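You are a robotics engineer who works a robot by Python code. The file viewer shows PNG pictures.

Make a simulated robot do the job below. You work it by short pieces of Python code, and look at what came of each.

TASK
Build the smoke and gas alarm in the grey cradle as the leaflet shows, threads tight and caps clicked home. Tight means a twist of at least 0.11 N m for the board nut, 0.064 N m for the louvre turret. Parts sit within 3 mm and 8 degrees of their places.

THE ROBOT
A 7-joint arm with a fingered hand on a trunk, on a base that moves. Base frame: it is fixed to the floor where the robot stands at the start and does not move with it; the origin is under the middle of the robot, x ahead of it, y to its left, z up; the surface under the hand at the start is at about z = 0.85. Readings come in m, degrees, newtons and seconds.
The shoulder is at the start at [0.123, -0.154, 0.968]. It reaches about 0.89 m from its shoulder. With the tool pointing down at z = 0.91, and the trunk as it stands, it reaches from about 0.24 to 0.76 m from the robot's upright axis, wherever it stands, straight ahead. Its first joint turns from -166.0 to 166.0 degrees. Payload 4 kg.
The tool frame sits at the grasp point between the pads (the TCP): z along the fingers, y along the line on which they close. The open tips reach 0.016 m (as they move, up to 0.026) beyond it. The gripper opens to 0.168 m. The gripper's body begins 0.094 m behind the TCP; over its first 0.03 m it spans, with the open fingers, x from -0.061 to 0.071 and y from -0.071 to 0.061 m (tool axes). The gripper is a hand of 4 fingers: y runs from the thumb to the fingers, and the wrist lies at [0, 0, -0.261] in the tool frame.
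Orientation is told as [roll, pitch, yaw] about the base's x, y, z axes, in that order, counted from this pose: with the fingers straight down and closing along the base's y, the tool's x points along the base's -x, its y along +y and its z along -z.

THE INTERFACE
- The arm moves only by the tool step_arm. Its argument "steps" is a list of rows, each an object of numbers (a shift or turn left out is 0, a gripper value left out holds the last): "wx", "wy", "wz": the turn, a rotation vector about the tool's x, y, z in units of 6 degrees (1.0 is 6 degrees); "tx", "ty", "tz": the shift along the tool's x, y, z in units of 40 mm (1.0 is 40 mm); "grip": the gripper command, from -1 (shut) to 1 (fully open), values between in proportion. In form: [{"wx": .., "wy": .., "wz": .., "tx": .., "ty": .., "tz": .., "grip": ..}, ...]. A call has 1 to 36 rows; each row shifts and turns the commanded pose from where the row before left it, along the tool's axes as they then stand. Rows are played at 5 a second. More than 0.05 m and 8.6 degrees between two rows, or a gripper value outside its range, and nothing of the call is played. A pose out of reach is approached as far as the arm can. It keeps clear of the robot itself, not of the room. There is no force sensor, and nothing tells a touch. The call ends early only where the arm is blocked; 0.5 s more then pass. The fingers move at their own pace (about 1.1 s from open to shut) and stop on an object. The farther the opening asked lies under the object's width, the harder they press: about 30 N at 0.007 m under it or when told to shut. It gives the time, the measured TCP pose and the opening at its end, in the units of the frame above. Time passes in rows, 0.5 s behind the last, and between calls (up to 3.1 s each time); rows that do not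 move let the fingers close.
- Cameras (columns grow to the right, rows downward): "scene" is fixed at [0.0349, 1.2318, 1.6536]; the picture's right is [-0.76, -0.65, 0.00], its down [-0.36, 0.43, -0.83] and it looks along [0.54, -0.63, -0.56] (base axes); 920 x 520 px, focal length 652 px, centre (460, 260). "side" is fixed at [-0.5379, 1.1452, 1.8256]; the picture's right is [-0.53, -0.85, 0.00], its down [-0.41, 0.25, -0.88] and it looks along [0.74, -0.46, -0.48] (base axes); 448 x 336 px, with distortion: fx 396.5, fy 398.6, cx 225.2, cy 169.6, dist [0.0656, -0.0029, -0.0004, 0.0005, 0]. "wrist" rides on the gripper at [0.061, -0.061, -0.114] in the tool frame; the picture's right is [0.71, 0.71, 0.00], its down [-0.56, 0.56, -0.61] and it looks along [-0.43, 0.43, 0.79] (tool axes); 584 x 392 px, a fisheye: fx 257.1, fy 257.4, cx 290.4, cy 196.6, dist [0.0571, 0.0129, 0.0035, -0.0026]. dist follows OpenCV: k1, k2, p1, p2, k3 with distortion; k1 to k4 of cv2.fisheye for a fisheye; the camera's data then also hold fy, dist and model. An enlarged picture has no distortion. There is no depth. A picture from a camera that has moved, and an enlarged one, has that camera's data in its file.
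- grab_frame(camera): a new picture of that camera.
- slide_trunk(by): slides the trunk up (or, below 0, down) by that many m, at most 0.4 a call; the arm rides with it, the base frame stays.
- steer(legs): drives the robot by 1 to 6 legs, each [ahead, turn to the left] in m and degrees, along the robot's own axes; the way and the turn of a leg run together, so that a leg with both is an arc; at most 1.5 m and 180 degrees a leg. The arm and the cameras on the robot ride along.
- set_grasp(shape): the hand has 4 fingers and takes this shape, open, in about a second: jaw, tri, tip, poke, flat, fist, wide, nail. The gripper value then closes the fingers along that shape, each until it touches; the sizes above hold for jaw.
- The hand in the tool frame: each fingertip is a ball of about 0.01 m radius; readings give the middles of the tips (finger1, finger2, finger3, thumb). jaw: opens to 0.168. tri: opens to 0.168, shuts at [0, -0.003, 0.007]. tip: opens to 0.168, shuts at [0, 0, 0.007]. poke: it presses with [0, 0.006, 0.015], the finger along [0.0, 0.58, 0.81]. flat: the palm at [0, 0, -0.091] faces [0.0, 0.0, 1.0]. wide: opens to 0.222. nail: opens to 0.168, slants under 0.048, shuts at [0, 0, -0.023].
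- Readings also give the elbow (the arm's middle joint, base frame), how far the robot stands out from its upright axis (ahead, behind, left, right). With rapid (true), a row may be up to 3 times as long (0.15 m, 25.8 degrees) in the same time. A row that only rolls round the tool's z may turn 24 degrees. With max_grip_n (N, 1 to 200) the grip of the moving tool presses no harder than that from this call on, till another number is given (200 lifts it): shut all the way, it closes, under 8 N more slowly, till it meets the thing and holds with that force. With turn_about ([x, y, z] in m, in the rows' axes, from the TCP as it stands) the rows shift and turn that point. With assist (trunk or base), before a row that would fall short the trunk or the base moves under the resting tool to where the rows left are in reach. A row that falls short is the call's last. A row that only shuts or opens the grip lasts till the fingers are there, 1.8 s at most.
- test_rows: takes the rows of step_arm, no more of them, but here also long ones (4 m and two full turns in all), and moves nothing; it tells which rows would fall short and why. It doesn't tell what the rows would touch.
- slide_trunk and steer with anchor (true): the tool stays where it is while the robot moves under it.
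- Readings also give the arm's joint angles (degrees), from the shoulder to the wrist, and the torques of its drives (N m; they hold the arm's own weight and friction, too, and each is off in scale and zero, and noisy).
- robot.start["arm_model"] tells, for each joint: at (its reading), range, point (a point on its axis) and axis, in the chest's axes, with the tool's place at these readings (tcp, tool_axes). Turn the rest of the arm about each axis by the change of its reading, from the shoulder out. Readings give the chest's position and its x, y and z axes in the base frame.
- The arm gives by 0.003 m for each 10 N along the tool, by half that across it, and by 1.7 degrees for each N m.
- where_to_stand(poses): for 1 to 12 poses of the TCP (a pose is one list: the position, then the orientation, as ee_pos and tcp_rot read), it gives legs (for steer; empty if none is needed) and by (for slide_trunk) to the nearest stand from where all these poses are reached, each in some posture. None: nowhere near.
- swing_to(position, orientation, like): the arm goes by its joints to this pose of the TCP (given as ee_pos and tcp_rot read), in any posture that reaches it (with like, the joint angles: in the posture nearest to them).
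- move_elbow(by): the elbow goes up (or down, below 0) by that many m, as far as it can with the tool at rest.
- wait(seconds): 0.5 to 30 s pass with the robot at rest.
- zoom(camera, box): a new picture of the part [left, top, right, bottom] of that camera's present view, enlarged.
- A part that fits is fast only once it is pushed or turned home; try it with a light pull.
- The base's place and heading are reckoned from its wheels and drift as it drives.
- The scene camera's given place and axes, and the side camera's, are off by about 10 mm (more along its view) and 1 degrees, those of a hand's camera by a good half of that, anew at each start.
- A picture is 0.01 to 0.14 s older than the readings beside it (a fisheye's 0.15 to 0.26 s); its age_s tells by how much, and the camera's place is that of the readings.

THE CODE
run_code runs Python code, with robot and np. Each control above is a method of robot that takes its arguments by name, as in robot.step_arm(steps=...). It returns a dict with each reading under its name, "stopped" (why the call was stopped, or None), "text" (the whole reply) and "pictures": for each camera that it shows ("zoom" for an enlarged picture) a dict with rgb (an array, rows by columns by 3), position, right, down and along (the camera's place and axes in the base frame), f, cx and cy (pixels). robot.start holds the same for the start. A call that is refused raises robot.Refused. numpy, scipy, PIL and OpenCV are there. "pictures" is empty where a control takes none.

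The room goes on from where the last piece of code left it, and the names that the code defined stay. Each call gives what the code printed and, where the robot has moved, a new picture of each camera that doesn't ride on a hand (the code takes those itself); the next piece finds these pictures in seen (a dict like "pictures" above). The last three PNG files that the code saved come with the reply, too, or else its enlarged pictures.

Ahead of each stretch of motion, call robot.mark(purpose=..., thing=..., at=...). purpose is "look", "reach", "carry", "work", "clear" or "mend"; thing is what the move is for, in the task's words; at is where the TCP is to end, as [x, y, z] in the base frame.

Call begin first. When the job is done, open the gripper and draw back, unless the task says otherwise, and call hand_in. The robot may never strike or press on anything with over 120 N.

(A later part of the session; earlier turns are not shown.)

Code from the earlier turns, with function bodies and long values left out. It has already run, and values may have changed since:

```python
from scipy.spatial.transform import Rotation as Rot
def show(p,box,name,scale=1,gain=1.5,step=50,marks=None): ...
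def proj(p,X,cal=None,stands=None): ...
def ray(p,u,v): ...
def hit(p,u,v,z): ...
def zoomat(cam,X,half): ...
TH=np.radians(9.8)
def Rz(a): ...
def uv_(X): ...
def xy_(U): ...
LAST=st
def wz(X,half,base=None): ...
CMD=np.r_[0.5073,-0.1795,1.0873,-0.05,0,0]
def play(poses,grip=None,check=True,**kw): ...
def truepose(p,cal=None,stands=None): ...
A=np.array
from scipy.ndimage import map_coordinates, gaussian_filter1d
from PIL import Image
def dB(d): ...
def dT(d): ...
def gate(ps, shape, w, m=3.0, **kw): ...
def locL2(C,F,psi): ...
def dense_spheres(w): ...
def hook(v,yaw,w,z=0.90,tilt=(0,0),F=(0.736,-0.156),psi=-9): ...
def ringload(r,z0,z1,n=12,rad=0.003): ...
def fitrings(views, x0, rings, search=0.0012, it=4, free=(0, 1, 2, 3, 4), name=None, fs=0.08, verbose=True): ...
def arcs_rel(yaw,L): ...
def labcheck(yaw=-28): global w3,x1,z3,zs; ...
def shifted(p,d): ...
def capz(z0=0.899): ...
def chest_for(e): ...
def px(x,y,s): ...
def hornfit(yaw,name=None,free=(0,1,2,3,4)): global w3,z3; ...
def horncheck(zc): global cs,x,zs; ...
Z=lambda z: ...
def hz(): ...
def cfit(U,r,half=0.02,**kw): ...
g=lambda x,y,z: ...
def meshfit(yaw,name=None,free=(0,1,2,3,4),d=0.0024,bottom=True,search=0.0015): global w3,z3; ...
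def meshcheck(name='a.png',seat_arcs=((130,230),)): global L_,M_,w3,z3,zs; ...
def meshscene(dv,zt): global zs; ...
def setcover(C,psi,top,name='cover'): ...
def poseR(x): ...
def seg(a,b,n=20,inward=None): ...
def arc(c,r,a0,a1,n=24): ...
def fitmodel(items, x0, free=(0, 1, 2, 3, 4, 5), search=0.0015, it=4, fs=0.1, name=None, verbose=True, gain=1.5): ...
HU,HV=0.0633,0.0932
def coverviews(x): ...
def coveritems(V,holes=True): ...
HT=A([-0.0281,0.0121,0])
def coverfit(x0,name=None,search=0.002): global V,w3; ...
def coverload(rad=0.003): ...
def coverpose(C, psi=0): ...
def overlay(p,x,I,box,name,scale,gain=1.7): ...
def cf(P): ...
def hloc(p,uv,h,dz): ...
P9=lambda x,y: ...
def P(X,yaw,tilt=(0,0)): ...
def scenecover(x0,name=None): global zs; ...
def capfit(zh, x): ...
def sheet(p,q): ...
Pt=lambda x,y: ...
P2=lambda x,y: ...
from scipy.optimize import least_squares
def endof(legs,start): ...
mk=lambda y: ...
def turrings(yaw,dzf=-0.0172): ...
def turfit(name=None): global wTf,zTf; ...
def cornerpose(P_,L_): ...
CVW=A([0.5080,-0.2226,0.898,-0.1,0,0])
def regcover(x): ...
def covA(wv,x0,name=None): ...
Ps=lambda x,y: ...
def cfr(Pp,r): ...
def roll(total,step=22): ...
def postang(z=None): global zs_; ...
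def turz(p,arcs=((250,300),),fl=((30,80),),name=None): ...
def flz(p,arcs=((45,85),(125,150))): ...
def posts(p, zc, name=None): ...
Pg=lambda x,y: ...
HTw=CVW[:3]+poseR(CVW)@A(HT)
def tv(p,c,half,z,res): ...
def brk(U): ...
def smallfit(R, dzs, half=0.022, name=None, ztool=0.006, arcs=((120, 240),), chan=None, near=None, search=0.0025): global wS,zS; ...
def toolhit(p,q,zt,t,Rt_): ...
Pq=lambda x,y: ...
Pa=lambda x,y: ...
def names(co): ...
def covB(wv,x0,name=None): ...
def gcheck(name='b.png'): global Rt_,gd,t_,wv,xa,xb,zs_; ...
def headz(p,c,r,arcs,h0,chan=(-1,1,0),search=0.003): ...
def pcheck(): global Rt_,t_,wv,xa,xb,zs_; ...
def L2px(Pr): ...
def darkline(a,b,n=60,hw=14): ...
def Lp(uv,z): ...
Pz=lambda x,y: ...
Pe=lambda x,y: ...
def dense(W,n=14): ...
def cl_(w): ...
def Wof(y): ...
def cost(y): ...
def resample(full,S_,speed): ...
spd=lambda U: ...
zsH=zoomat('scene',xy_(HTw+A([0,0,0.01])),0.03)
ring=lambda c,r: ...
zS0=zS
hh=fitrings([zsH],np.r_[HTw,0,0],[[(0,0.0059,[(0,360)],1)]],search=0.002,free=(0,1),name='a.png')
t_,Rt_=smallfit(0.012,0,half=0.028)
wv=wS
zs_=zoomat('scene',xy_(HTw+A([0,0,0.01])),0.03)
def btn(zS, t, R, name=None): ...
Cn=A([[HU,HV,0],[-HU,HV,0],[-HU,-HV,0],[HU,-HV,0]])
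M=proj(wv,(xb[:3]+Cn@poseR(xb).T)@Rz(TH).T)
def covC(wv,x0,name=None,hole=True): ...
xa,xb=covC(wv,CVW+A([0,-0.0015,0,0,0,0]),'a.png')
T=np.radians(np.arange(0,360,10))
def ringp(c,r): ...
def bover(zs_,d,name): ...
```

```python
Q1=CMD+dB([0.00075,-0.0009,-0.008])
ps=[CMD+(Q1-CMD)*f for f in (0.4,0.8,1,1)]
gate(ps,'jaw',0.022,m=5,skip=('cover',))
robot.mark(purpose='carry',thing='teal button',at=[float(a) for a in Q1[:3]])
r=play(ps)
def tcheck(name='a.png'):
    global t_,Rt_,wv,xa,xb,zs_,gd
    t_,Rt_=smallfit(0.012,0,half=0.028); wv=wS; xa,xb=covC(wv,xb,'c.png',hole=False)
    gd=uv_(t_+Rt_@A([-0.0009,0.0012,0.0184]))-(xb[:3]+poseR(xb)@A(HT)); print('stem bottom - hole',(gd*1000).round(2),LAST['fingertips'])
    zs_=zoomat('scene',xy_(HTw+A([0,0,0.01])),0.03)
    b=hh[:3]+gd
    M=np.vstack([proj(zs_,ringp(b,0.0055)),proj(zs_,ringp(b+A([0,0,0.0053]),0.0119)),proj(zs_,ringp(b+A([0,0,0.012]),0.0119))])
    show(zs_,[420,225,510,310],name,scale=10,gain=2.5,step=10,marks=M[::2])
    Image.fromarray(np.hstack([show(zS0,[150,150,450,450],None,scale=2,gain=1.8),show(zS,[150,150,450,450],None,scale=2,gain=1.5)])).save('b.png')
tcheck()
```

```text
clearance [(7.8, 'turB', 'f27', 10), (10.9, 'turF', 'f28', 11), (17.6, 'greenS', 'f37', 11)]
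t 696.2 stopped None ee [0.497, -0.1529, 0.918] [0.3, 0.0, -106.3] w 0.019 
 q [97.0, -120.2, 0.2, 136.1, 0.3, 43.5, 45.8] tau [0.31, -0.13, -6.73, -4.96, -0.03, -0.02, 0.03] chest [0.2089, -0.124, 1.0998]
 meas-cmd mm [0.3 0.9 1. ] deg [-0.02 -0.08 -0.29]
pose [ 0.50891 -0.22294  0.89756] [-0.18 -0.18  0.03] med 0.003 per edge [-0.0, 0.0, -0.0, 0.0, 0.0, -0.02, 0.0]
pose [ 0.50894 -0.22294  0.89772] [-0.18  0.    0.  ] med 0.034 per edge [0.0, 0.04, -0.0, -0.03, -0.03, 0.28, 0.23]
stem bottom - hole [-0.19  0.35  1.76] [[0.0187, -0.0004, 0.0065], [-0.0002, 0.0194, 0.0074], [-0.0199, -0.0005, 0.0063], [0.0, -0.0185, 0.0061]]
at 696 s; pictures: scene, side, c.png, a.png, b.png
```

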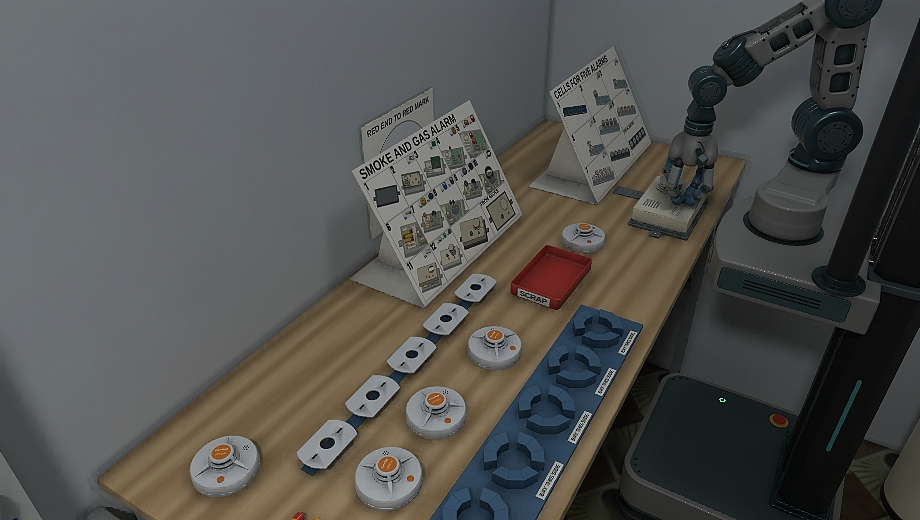

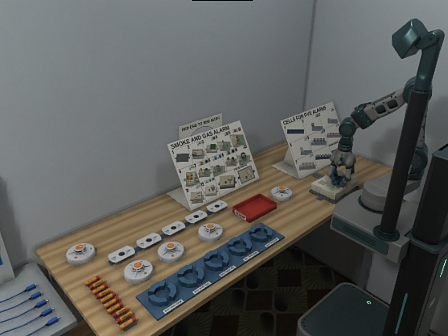

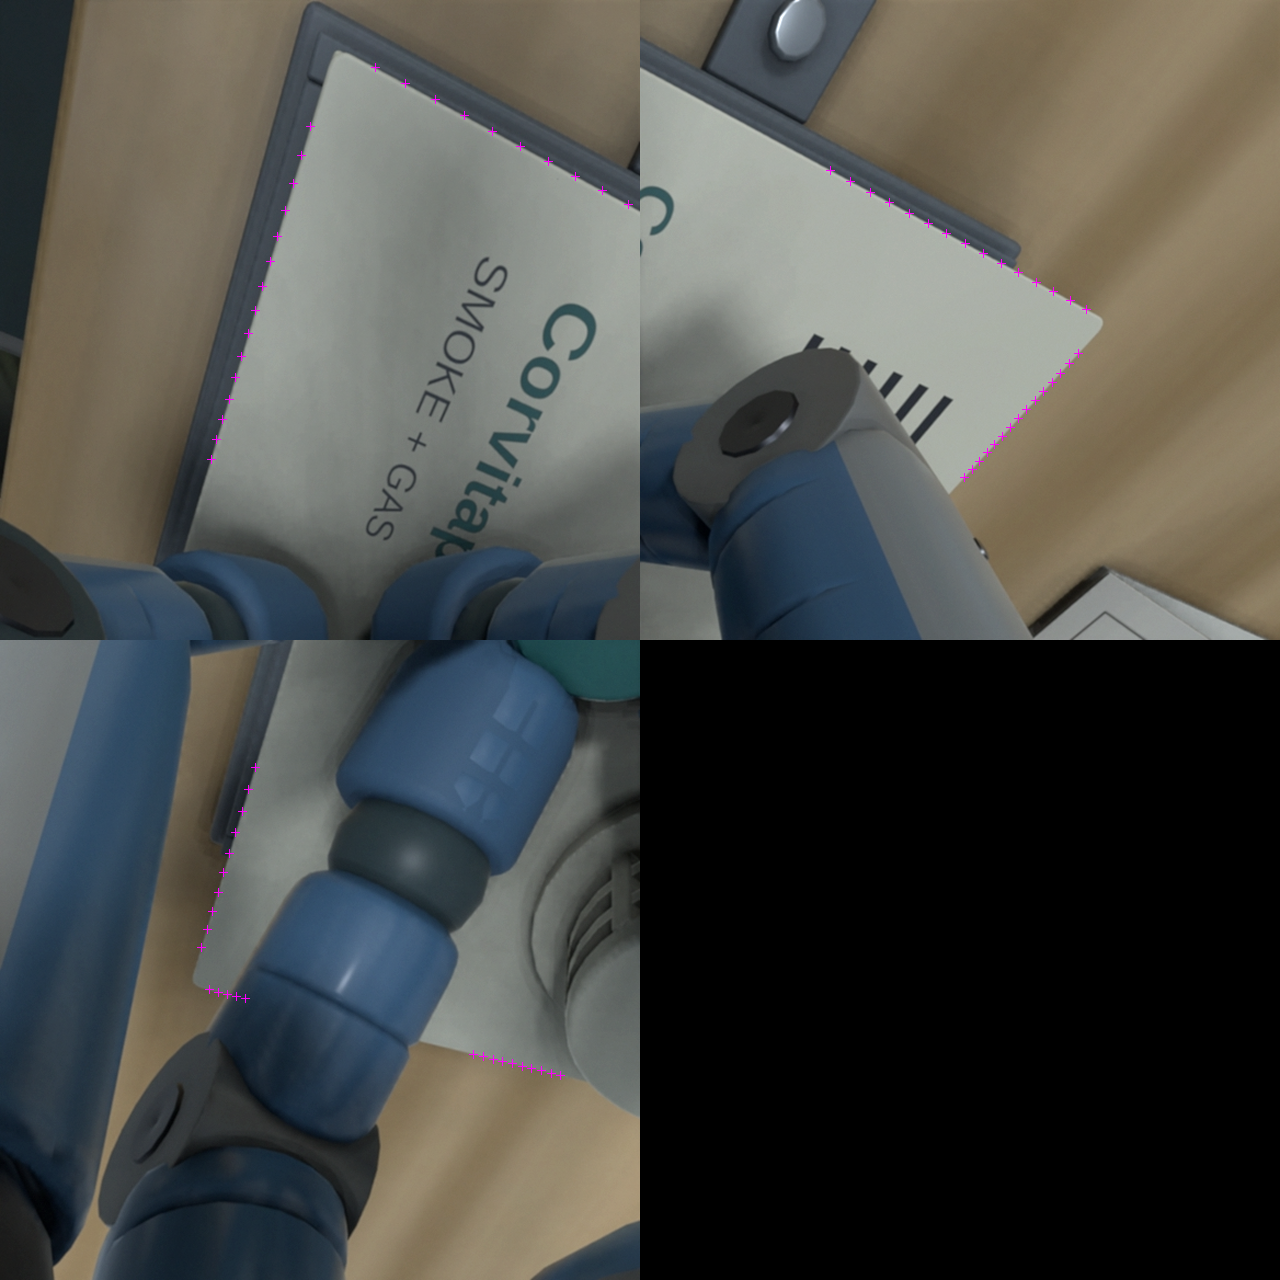

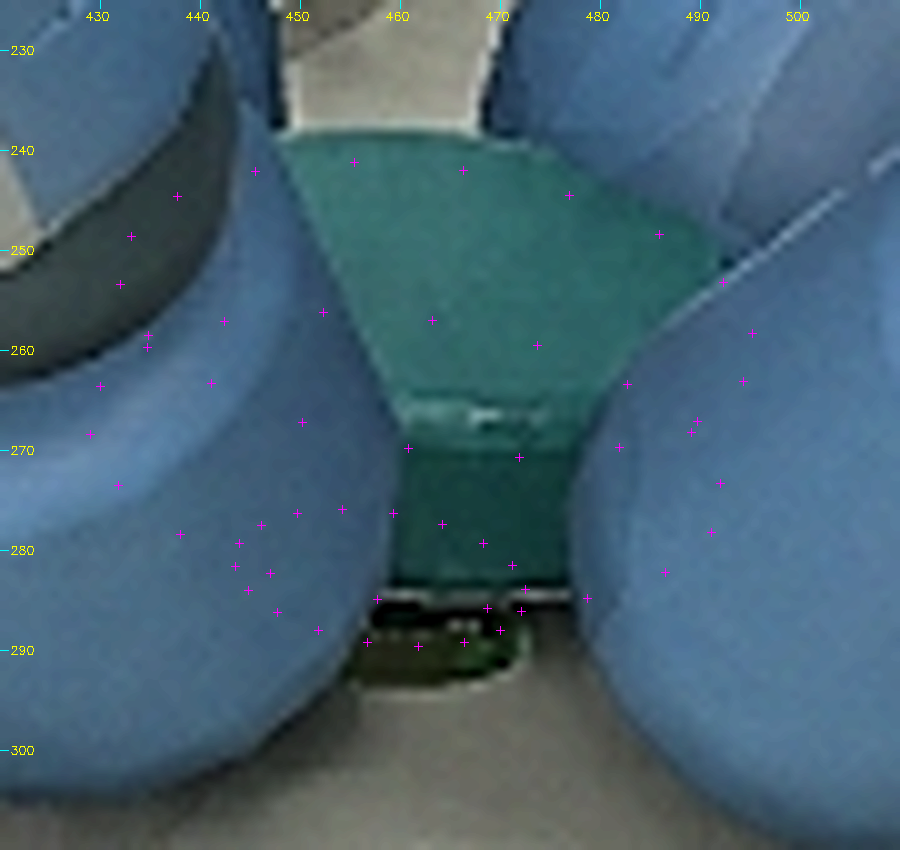

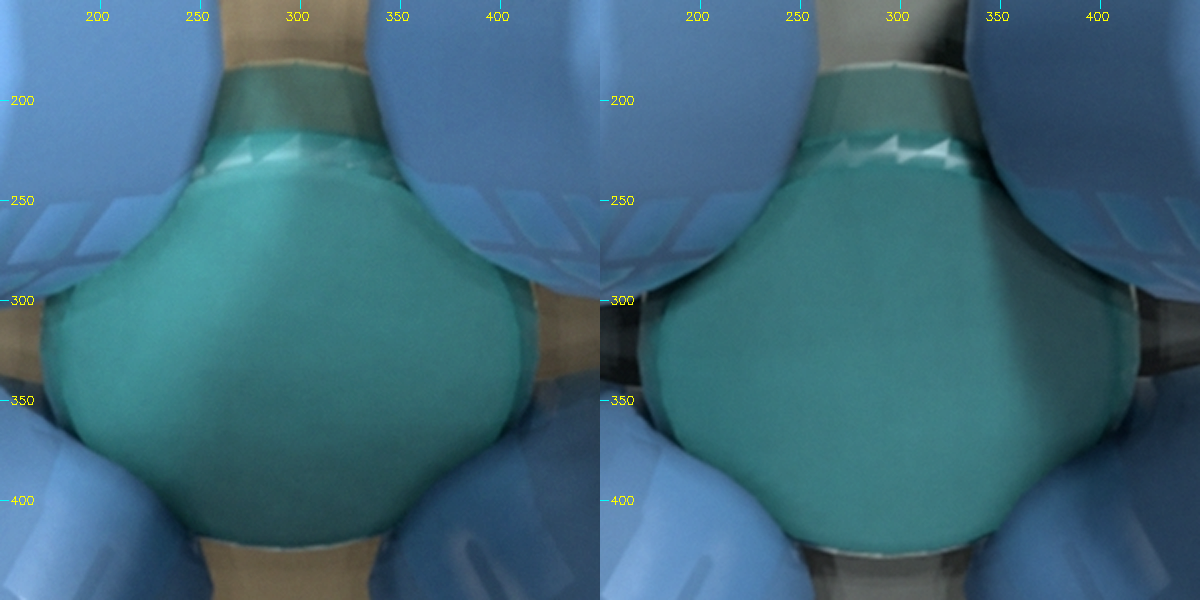

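```python
Q1=CMD+dB([0.00015,-0.00025,-0.0048])
ps=[CMD+(Q1-CMD)*f for f in (0.35,0.7,1,1)]
gate(ps,'jaw',0.022,m=5,skip=('cover',))
robot.mark(purpose='carry',thing='teal button',at=[float(a) for a in Q1[:3]])
r=play(ps)
tcheck()
```

```text
clearance [(7.0, 'turB', 'f26', 11), (7.4, 'turF', 'f27', 11), (15.5, 'greenS', 'f37', 11)]
t 697.4 stopped None ee [0.4967, -0.1535, 0.9151] [0.4, 0.0, -106.3] w 0.0202 
 q [97.0, -120.0, 0.6, 136.4, 0.3, 42.7, 45.6] tau [-0.15, -0.2, -5.68, -4.02, -0.38, -0.27, -0.02] chest [0.2086, -0.1242, 1.0998]
 meas-cmd mm [-0.2  0.6  2.9] deg [-0.02 -0.11 -0.38]
pose [ 0.50794 -0.2225   0.89958] [-0.1  -0.21 -0.06] med 0.004 per edge [-0.0, -0.0, 0.0, 0.0, -0.04, -0.02, 0.0]
pose [ 0.50796 -0.2225   0.89969] [-0.11  0.    0.  ] med 0.037 per edge [0.0, 0.06, -0.02, -0.04, -0.03, 0.15, 0.04]
stem bottom - hole [ 0.82 -0.36 -1.73] [[0.0187, -0.0004, 0.0065], [-0.0002, 0.0194, 0.0074], [-0.0199, -0.0005, 0.0063], [-0.0004, -0.018, 0.0066]]
at 697 s; pictures: scene, side, c.png, a.png, b.png
```

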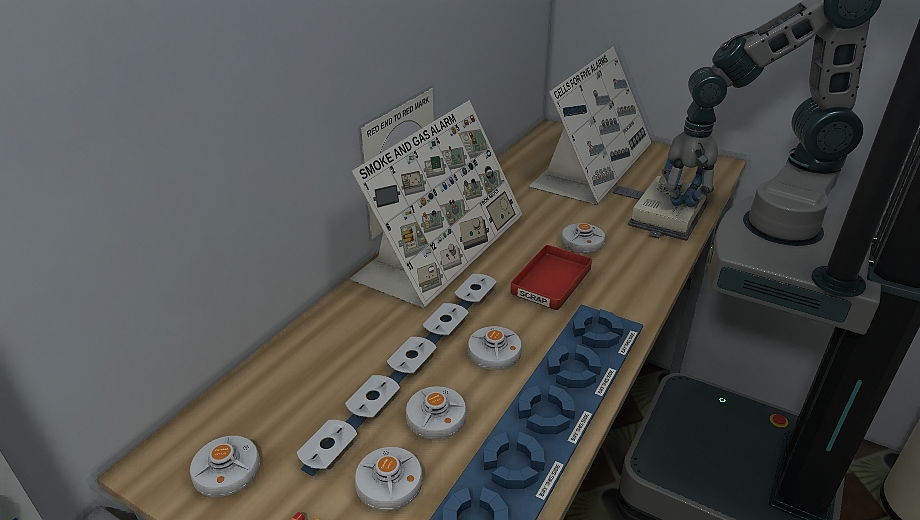

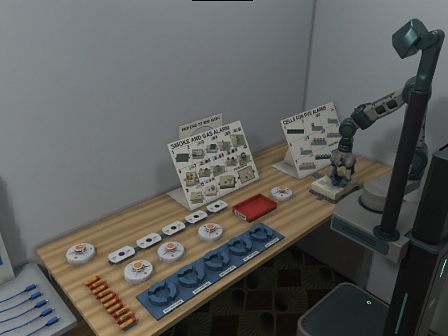

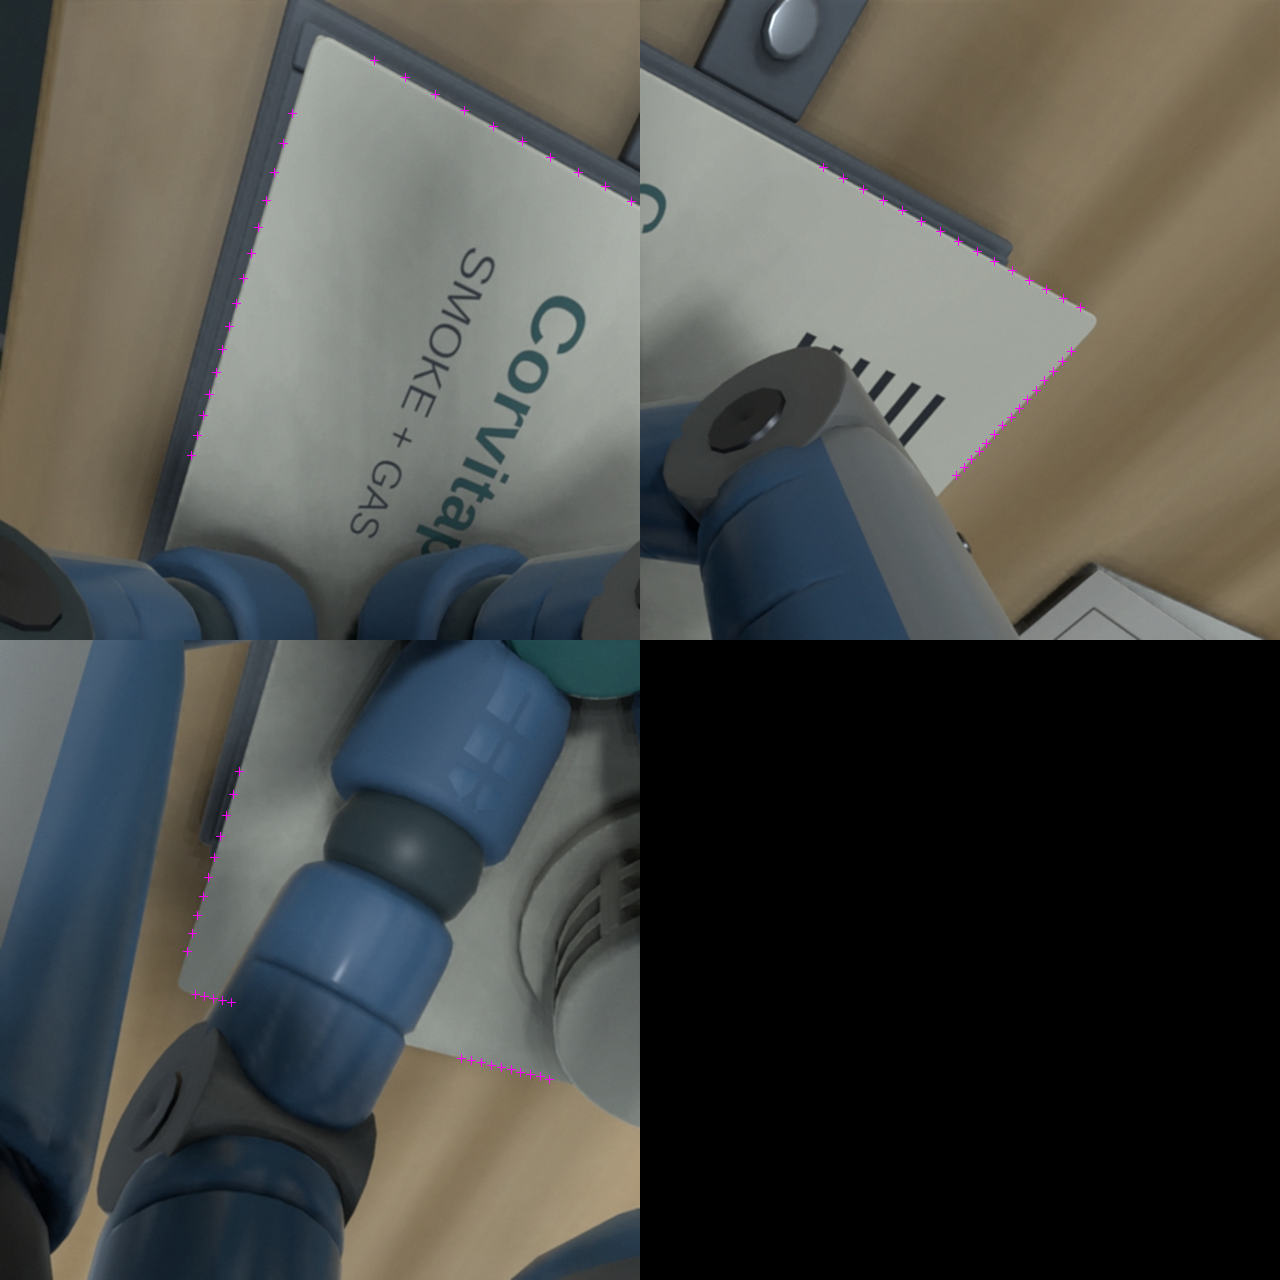

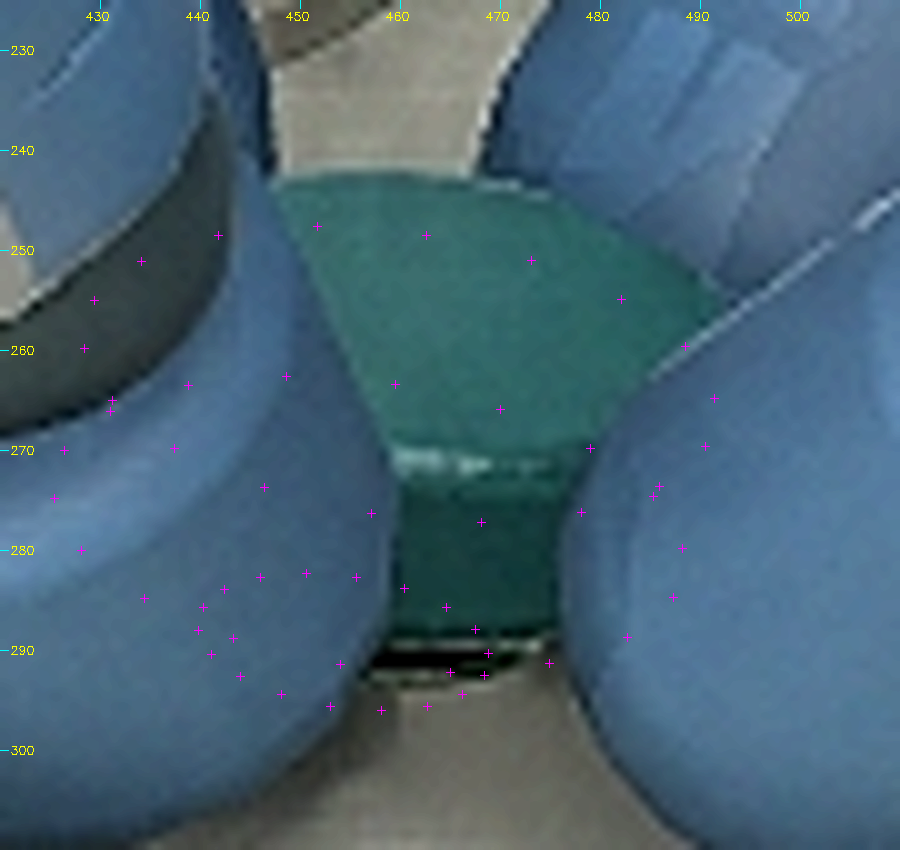

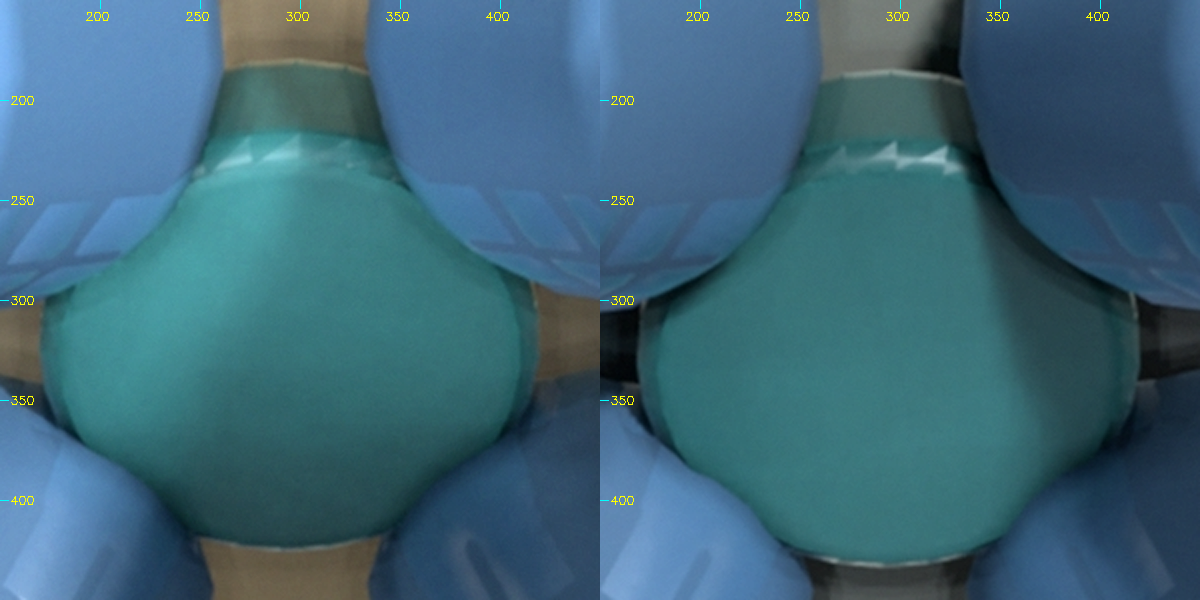

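```python
show(zS,[150,150,450,450],'b.png',scale=3.5,gain=1.8,step=10)
Image.fromarray(np.hstack([show(z_,[435,270,490,305],None,scale=12,gain=g_,step=5) for z_,g_ in ((zsH,1.2),(zs_,3.5))])).save('a.png')
def edge1(p,pts,n,chan,sign,L=4):
    g=p['rgb'].astype(float)@A(chan,float); out=[]
    for q in pts:
        s=np.linspace(-L,L,81); Q=A(q)+s[:,None]*A(n); I=map_coordinates(g,[Q[:,1],Q[:,0]],order=1); j=(sign*gaussian_filter1d(I,5,order=1))[5:-5].argmax()+5; out.append(Q[j])
    return A(out)
eW=edge1(zS,[(x,187) for x in range(265,315,5)],(0,1),(-1,0.5,0.5),1,6); print(eW.round(1))
eS=edge1(zs_,[(x,288.7) for x in range(461,475,2)],(0,1),(-1,1,0),-1,3); print(eS.round(1))
eR=edge1(zS,[(419,y) for y in range(305,335,5)],(1,0),(-1,1,0),-1,6); eL=edge1(zS,[(170,y) for y in range(315,340,5)],(1,0),(-1,1,0),1,6); print(eL.round(1),eR.round(1))
```

```text
[[265.  188.8]
 [270.  188.8]
 [275.  188.5]
 [280.  188.8]
 [285.  187.4]
 [290.  188. ]
 [295.  185.6]
 [300.  187.4]
 [305.  187.8]
 [310.  189.1]]
[[461.  289.4]
 [463.  289.4]
 [465.  288.9]
 [467.  289.3]
 [469.  288.3]
 [471.  287.5]
 [473.  288.5]]
[[169.1 315. ]
 [174.4 320. ]
 [172.6 325. ]
 [168.4 330. ]
 [169.2 335. ]] [[416.8 305. ]
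 [418.6 310. ]
 [418.  315. ]
 [418.8 320. ]
 [418.8 325. ]
 [419.2 330. ]]
at 697 s; pictures: b.png, a.png
```

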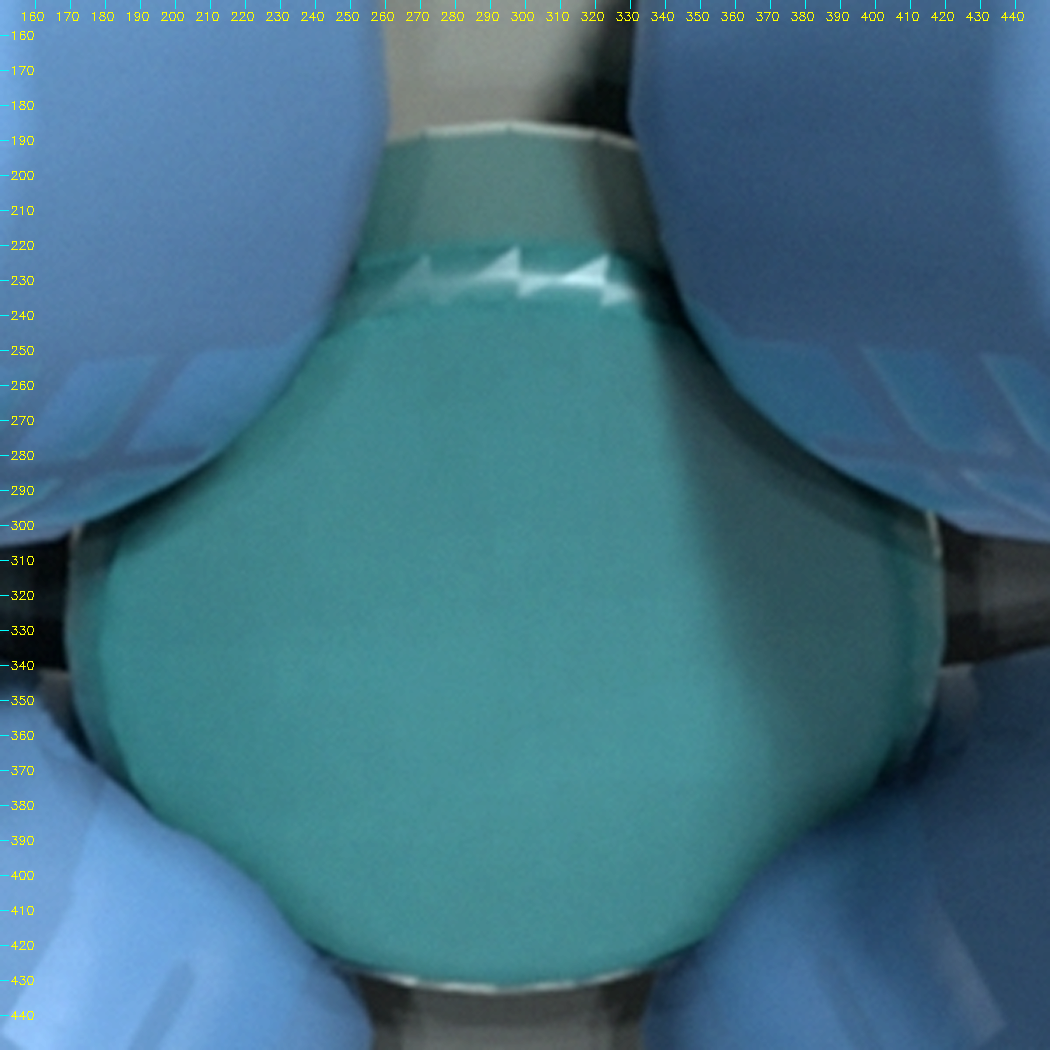

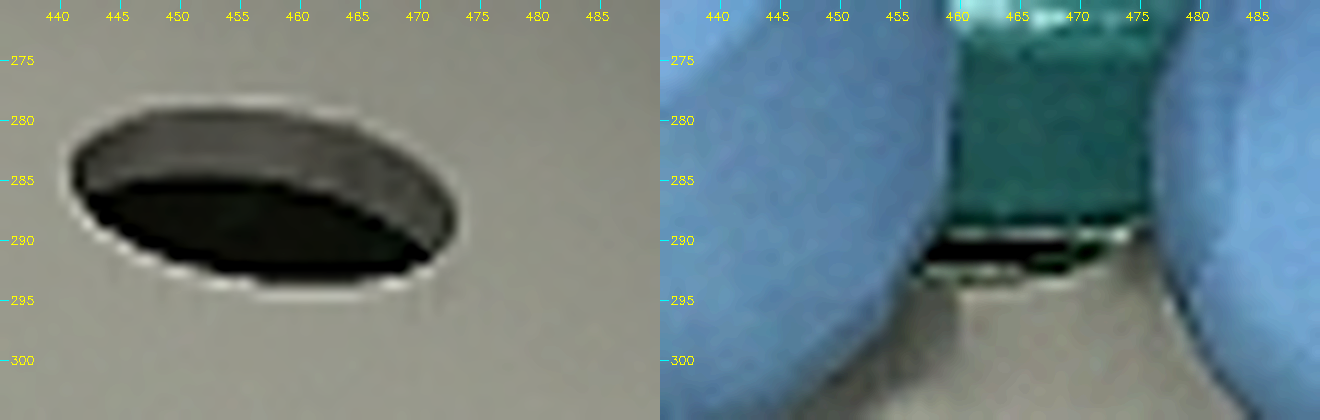

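```python
def p35(x,y): return A([(x+.5)/3.5-.5+150,(y+.5)/3.5-.5+150])
Wb=[p35(*q) for q in [(425,131),(470,126),(512,123),(555,127),(597,131)]]     # wall bottom (near)
Wt=[p35(*q) for q in [(430,250),(520,243),(607,252)]]  # wall top near
Ws=[p35(*q) for q in [(66,620),(69,570),(70,680),(945,630),(942,560),(938,690)]]  # wall top sides
Wf=[p35(*q) for q in [(410,984),(500,992),(590,985)]]
Sb=[(461,289.3),(465,289.4),(469,289.2),(473,288.8)]
St=[(462,274.2),(466,274.4),(470,274.3),(474,274.0)]
Hw=xa[:3]+poseR(xa)@A(HT); Rc=poseR(xa)
def incov(p,q,h):
    o,d=ray(p,*q); o=(uv_(o)-Hw)@Rc; d=(Rz(-TH)@d)@Rc; return (o+d*(h-o[2])/d[2])[:2]
def insc(q,h): return (uv_(hit(zs_,*q,0.898+h))-hh[:3])[:2]
def f(y):
    c=y[:2]; h,r,H=y[2:]
    return np.r_[[np.linalg.norm(incov(zS,q,h)-c)-r for q in Wb],[np.linalg.norm(incov(zS,q,h+H)-c)-r for q in Wt+Ws+Wf],
                 [(np.linalg.norm(insc(q,h)-c)-r)*0.5 for q in Sb],[(np.linalg.norm(insc(q,h+H)-c)-r)*0.5 for q in St]]*1000
so=least_squares(f,[0,0,0.005,0.012,0.0067],x_scale=1e-3); print((so.x*1000).round(2),so.fun.round(2))
tips=A(LAST['fingertips']); Tw=A([(uv_(t_+Rt_@a)-Hw)@Rc for a in tips]); print((Tw*1000).round(1))
o=truepose(zs_)[0]; M=[]
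for a in Tw:
    C=xy_(hh[:3]+a); d=(C-o)/np.linalg.norm(C-o); e1=np.cross(d,[0,0,1]); e1/=np.linalg.norm(e1); e2=np.cross(d,e1)
    M+=list(proj(zs_,C+0.01*(np.cos(T)[:,None]*e1+np.sin(T)[:,None]*e2)))
show(zs_,[385,225,545,325],'a.png',scale=8,gain=2.5,step=10,marks=M)
```

```text
[ 0.64 -0.53  4.76 12.18  6.67] [-0.01 -0.02  0.04 -0.01  0.04  0.05  0.1   0.11 -0.11 -0.09 -0.05 -0.13
 -0.07 -0.09  0.11  0.09  0.08  0.03  0.01 -0.03 -0.04  0.06  0.03 -0.03
 -0.06]
[[  6.9  18.4  10.4]
 [ 17.9  -6.7   9.5]
 [ -8.1 -17.2  10.6]
 [-16.7   7.5  10.2]]
at 697 s; pictures: a.png
```

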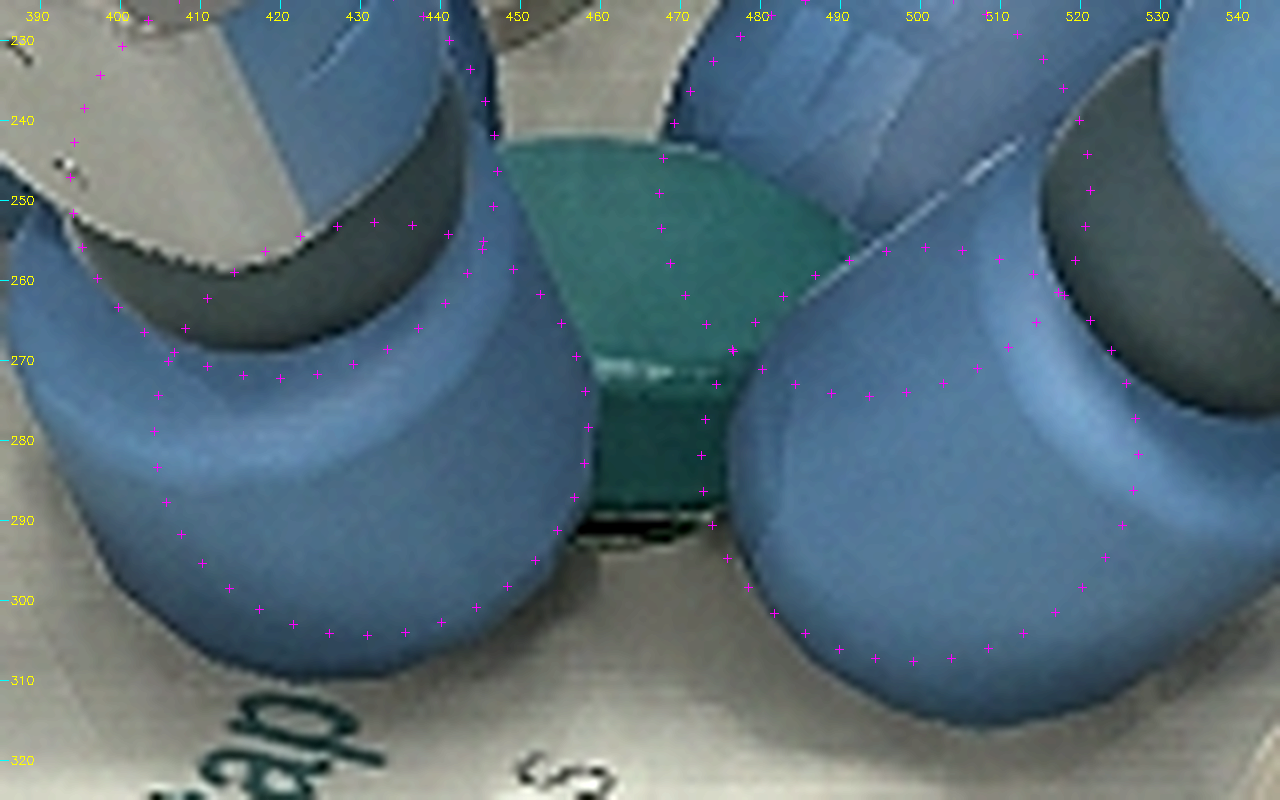

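```python
Q1=CMD+dB([-0.0004,0.00035,0.0012])
ps=[CMD+(Q1-CMD)*f for f in (0.6,1,1)]
robot.mark(purpose='carry',thing='teal button',at=[float(a) for a in Q1[:3]])
r=play(ps)
zS3=zS; zs3=zs_
t_,Rt_=smallfit(0.012,0,half=0.028); wv=wS; xa,xb=covC(wv,xb,None,hole=False)
zs_=zoomat('scene',xy_(HTw+A([0,0,0.01])),0.03)
Image.fromarray(np.hstack([show(z_,[435,235,490,305],None,scale=12,gain=3.5,step=5) for z_ in (zs3,zs_)])).save('a.png')
show(zS,[150,150,450,450],'b.png',scale=3.5,gain=1.8,step=10)
Hw=xa[:3]+poseR(xa)@A(HT); Rc=poseR(xa); print(((uv_(t_)-Hw)@Rc*1000).round(2))
so=least_squares(f,[0,0,0.005,0.012,0.0067],x_scale=1e-3); print((so.x*1000).round(2))
```

```text
t 698.6 stopped None ee [0.4966, -0.1534, 0.9152] [0.4, 0.0, -106.3] w 0.0201 
 q [97.0, -120.1, 0.6, 136.4, 0.4, 42.7, 45.8] tau [-0.16, -0.88, -6.01, -4.03, -0.78, -0.16, -0.02] chest [0.2088, -0.1243, 1.0998]
 meas-cmd mm [0.2 0.4 1.8] deg [-0.02 -0.11 -0.38]
pose [ 0.50794 -0.22253  0.89961] [-0.1  -0.25 -0.11] med 0.002 per edge [0.0, 0.0, 0.0, 0.0, 0.0, 0.01, -0.0]
pose [ 0.50796 -0.22254  0.89973] [-0.09  0.    0.  ] med 0.035 per edge [-0.0, -0.0, -0.0, 0.0, -0.02, 0.24, -0.04]
[-0.05  1.07 16.96]
[ 0.58 -0.42  4.83 12.18  6.66]
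at 699 s; pictures: scene, side, a.png, b.png
```

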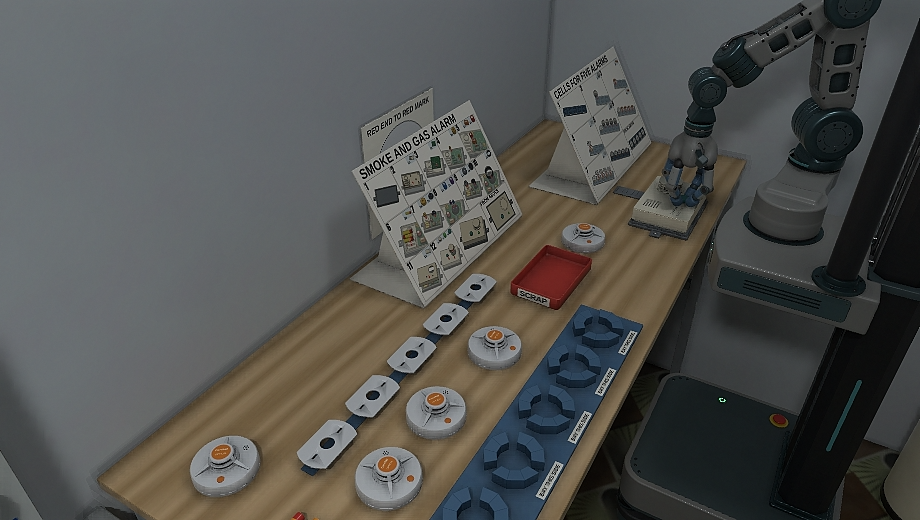

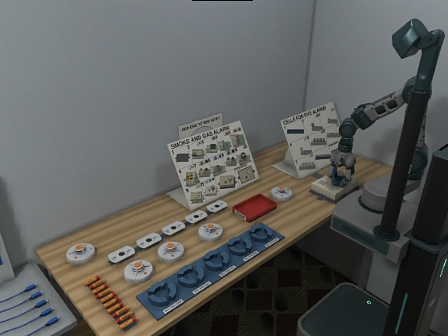

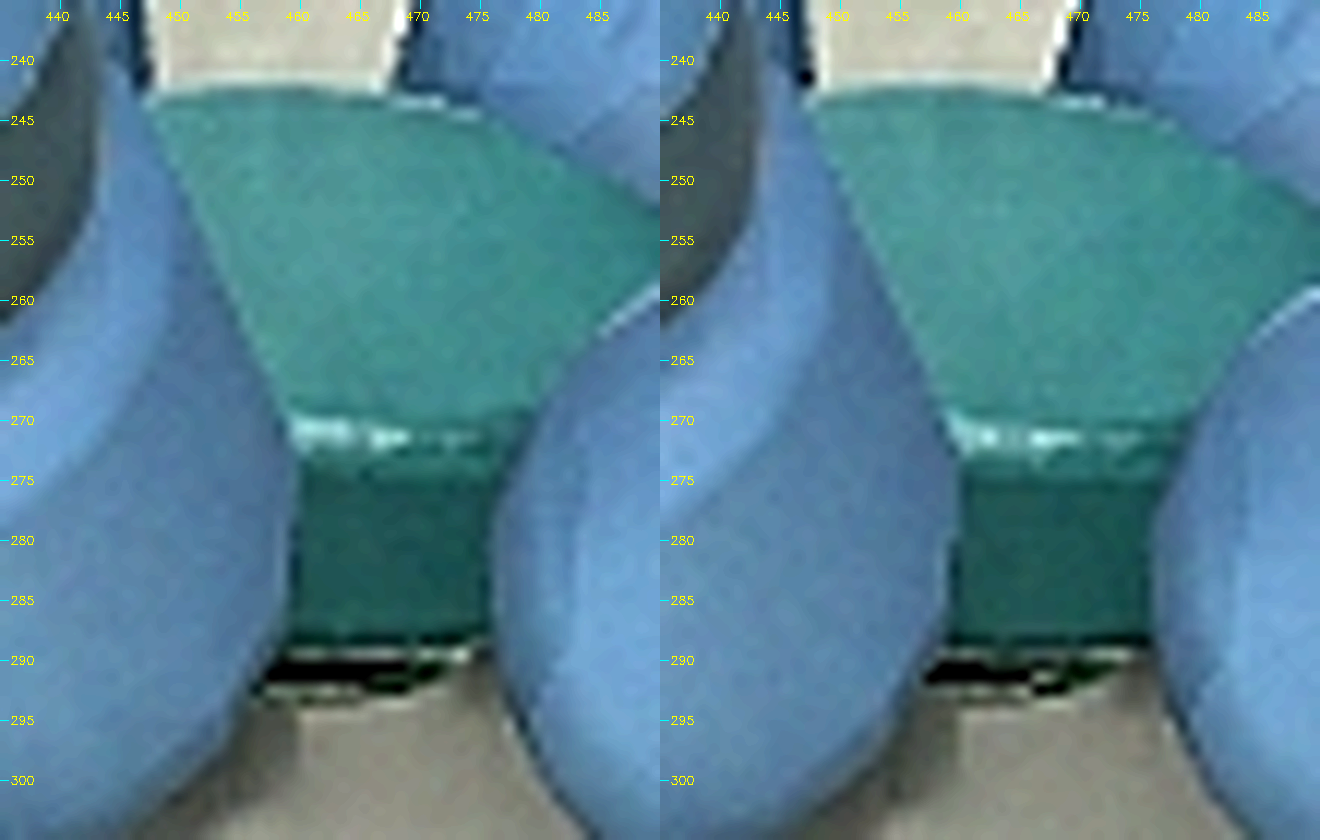

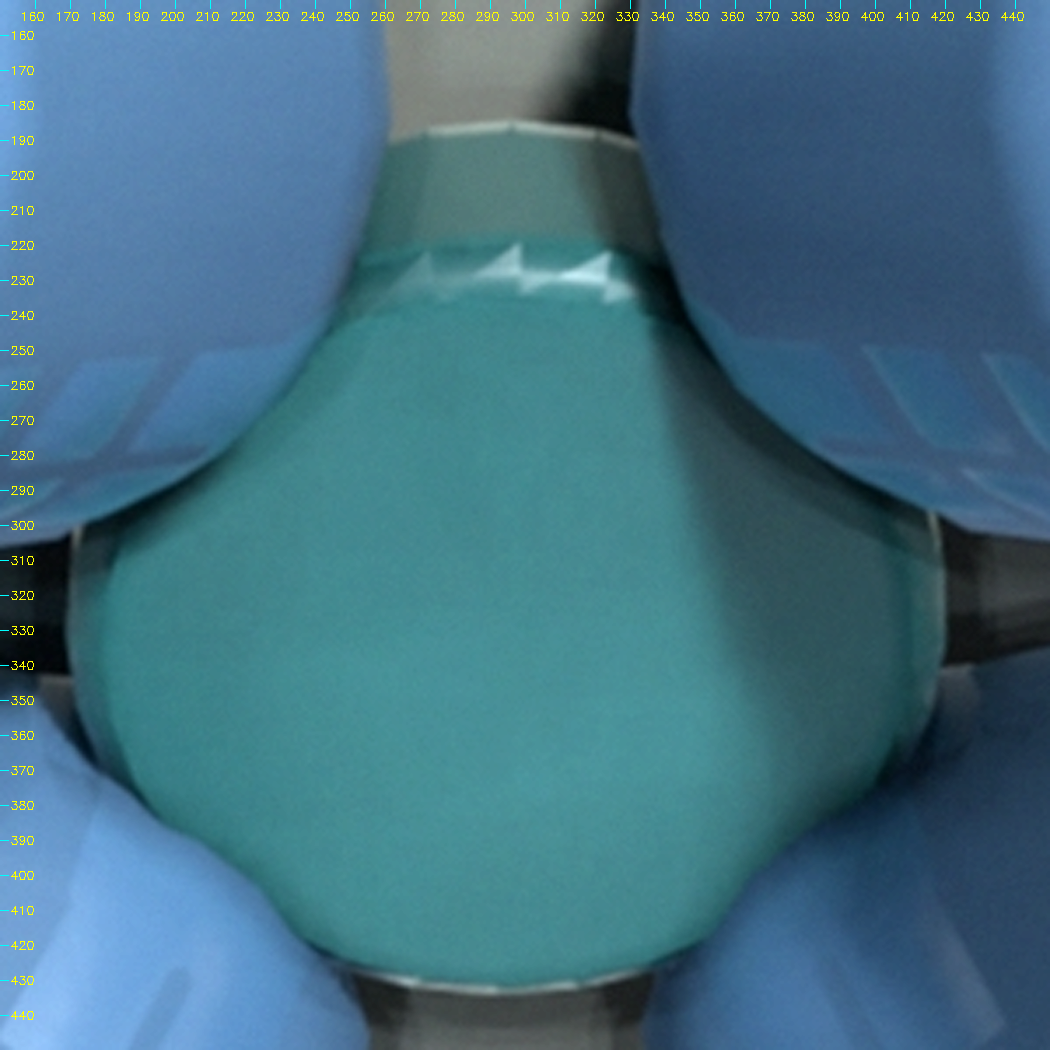

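```python
Q1=CMD+dB([0.0,0.0,0.0015])
ps=[CMD+(Q1-CMD)*f for f in (0.6,1,1)]
robot.mark(purpose='carry',thing='teal button',at=[float(a) for a in Q1[:3]])
r=play(ps)
def tc2():
    global t_,Rt_,wv,xa,xb,zs_,Hw,Rc
    t_,Rt_=smallfit(0.012,0,half=0.028); wv=wS; xa,xb=covC(wv,xb,None,hole=False)
    zs_=zoomat('scene',xy_(HTw+A([0,0,0.01])),0.03)
    Image.fromarray(np.hstack([show(z_,[435,235,490,305],None,scale=12,gain=3.5,step=5) for z_ in (zs3,zs_)])).save('a.png')
    show(zS,[150,150,450,450],'b.png',scale=3.5,gain=1.8,step=10)
    Hw=xa[:3]+poseR(xa)@A(HT); Rc=poseR(xa); print('tcp over hole',((uv_(t_)-Hw)@Rc*1000).round(2))
tc2()
```

```text
t 699.7 stopped None ee [0.4967, -0.1535, 0.9154] [0.4, 0.0, -106.3] w 0.0201 
 q [97.0, -120.0, 0.5, 136.4, 0.4, 42.8, 45.7] tau [0.07, -0.4, -6.51, -4.52, -0.37, -0.1, -0.02] chest [0.2088, -0.1242, 1.0998]
 meas-cmd mm [0.3 0.3 0.5] deg [-0.02 -0.11 -0.38]
pose [ 0.50798 -0.22251  0.89956] [-0.1  -0.24 -0.12] med 0.003 per edge [0.0, 0.0, 0.0, -0.0, 0.0, 0.01, -0.0]
pose [ 0.50799 -0.22252  0.89967] [-0.09  0.    0.  ] med 0.036 per edge [0.0, -0.0, -0.0, -0.0, -0.03, 0.09, -0.04]
tcp over hole [-0.08  0.99 17.19]
at 700 s; pictures: scene, side, a.png, b.png
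```

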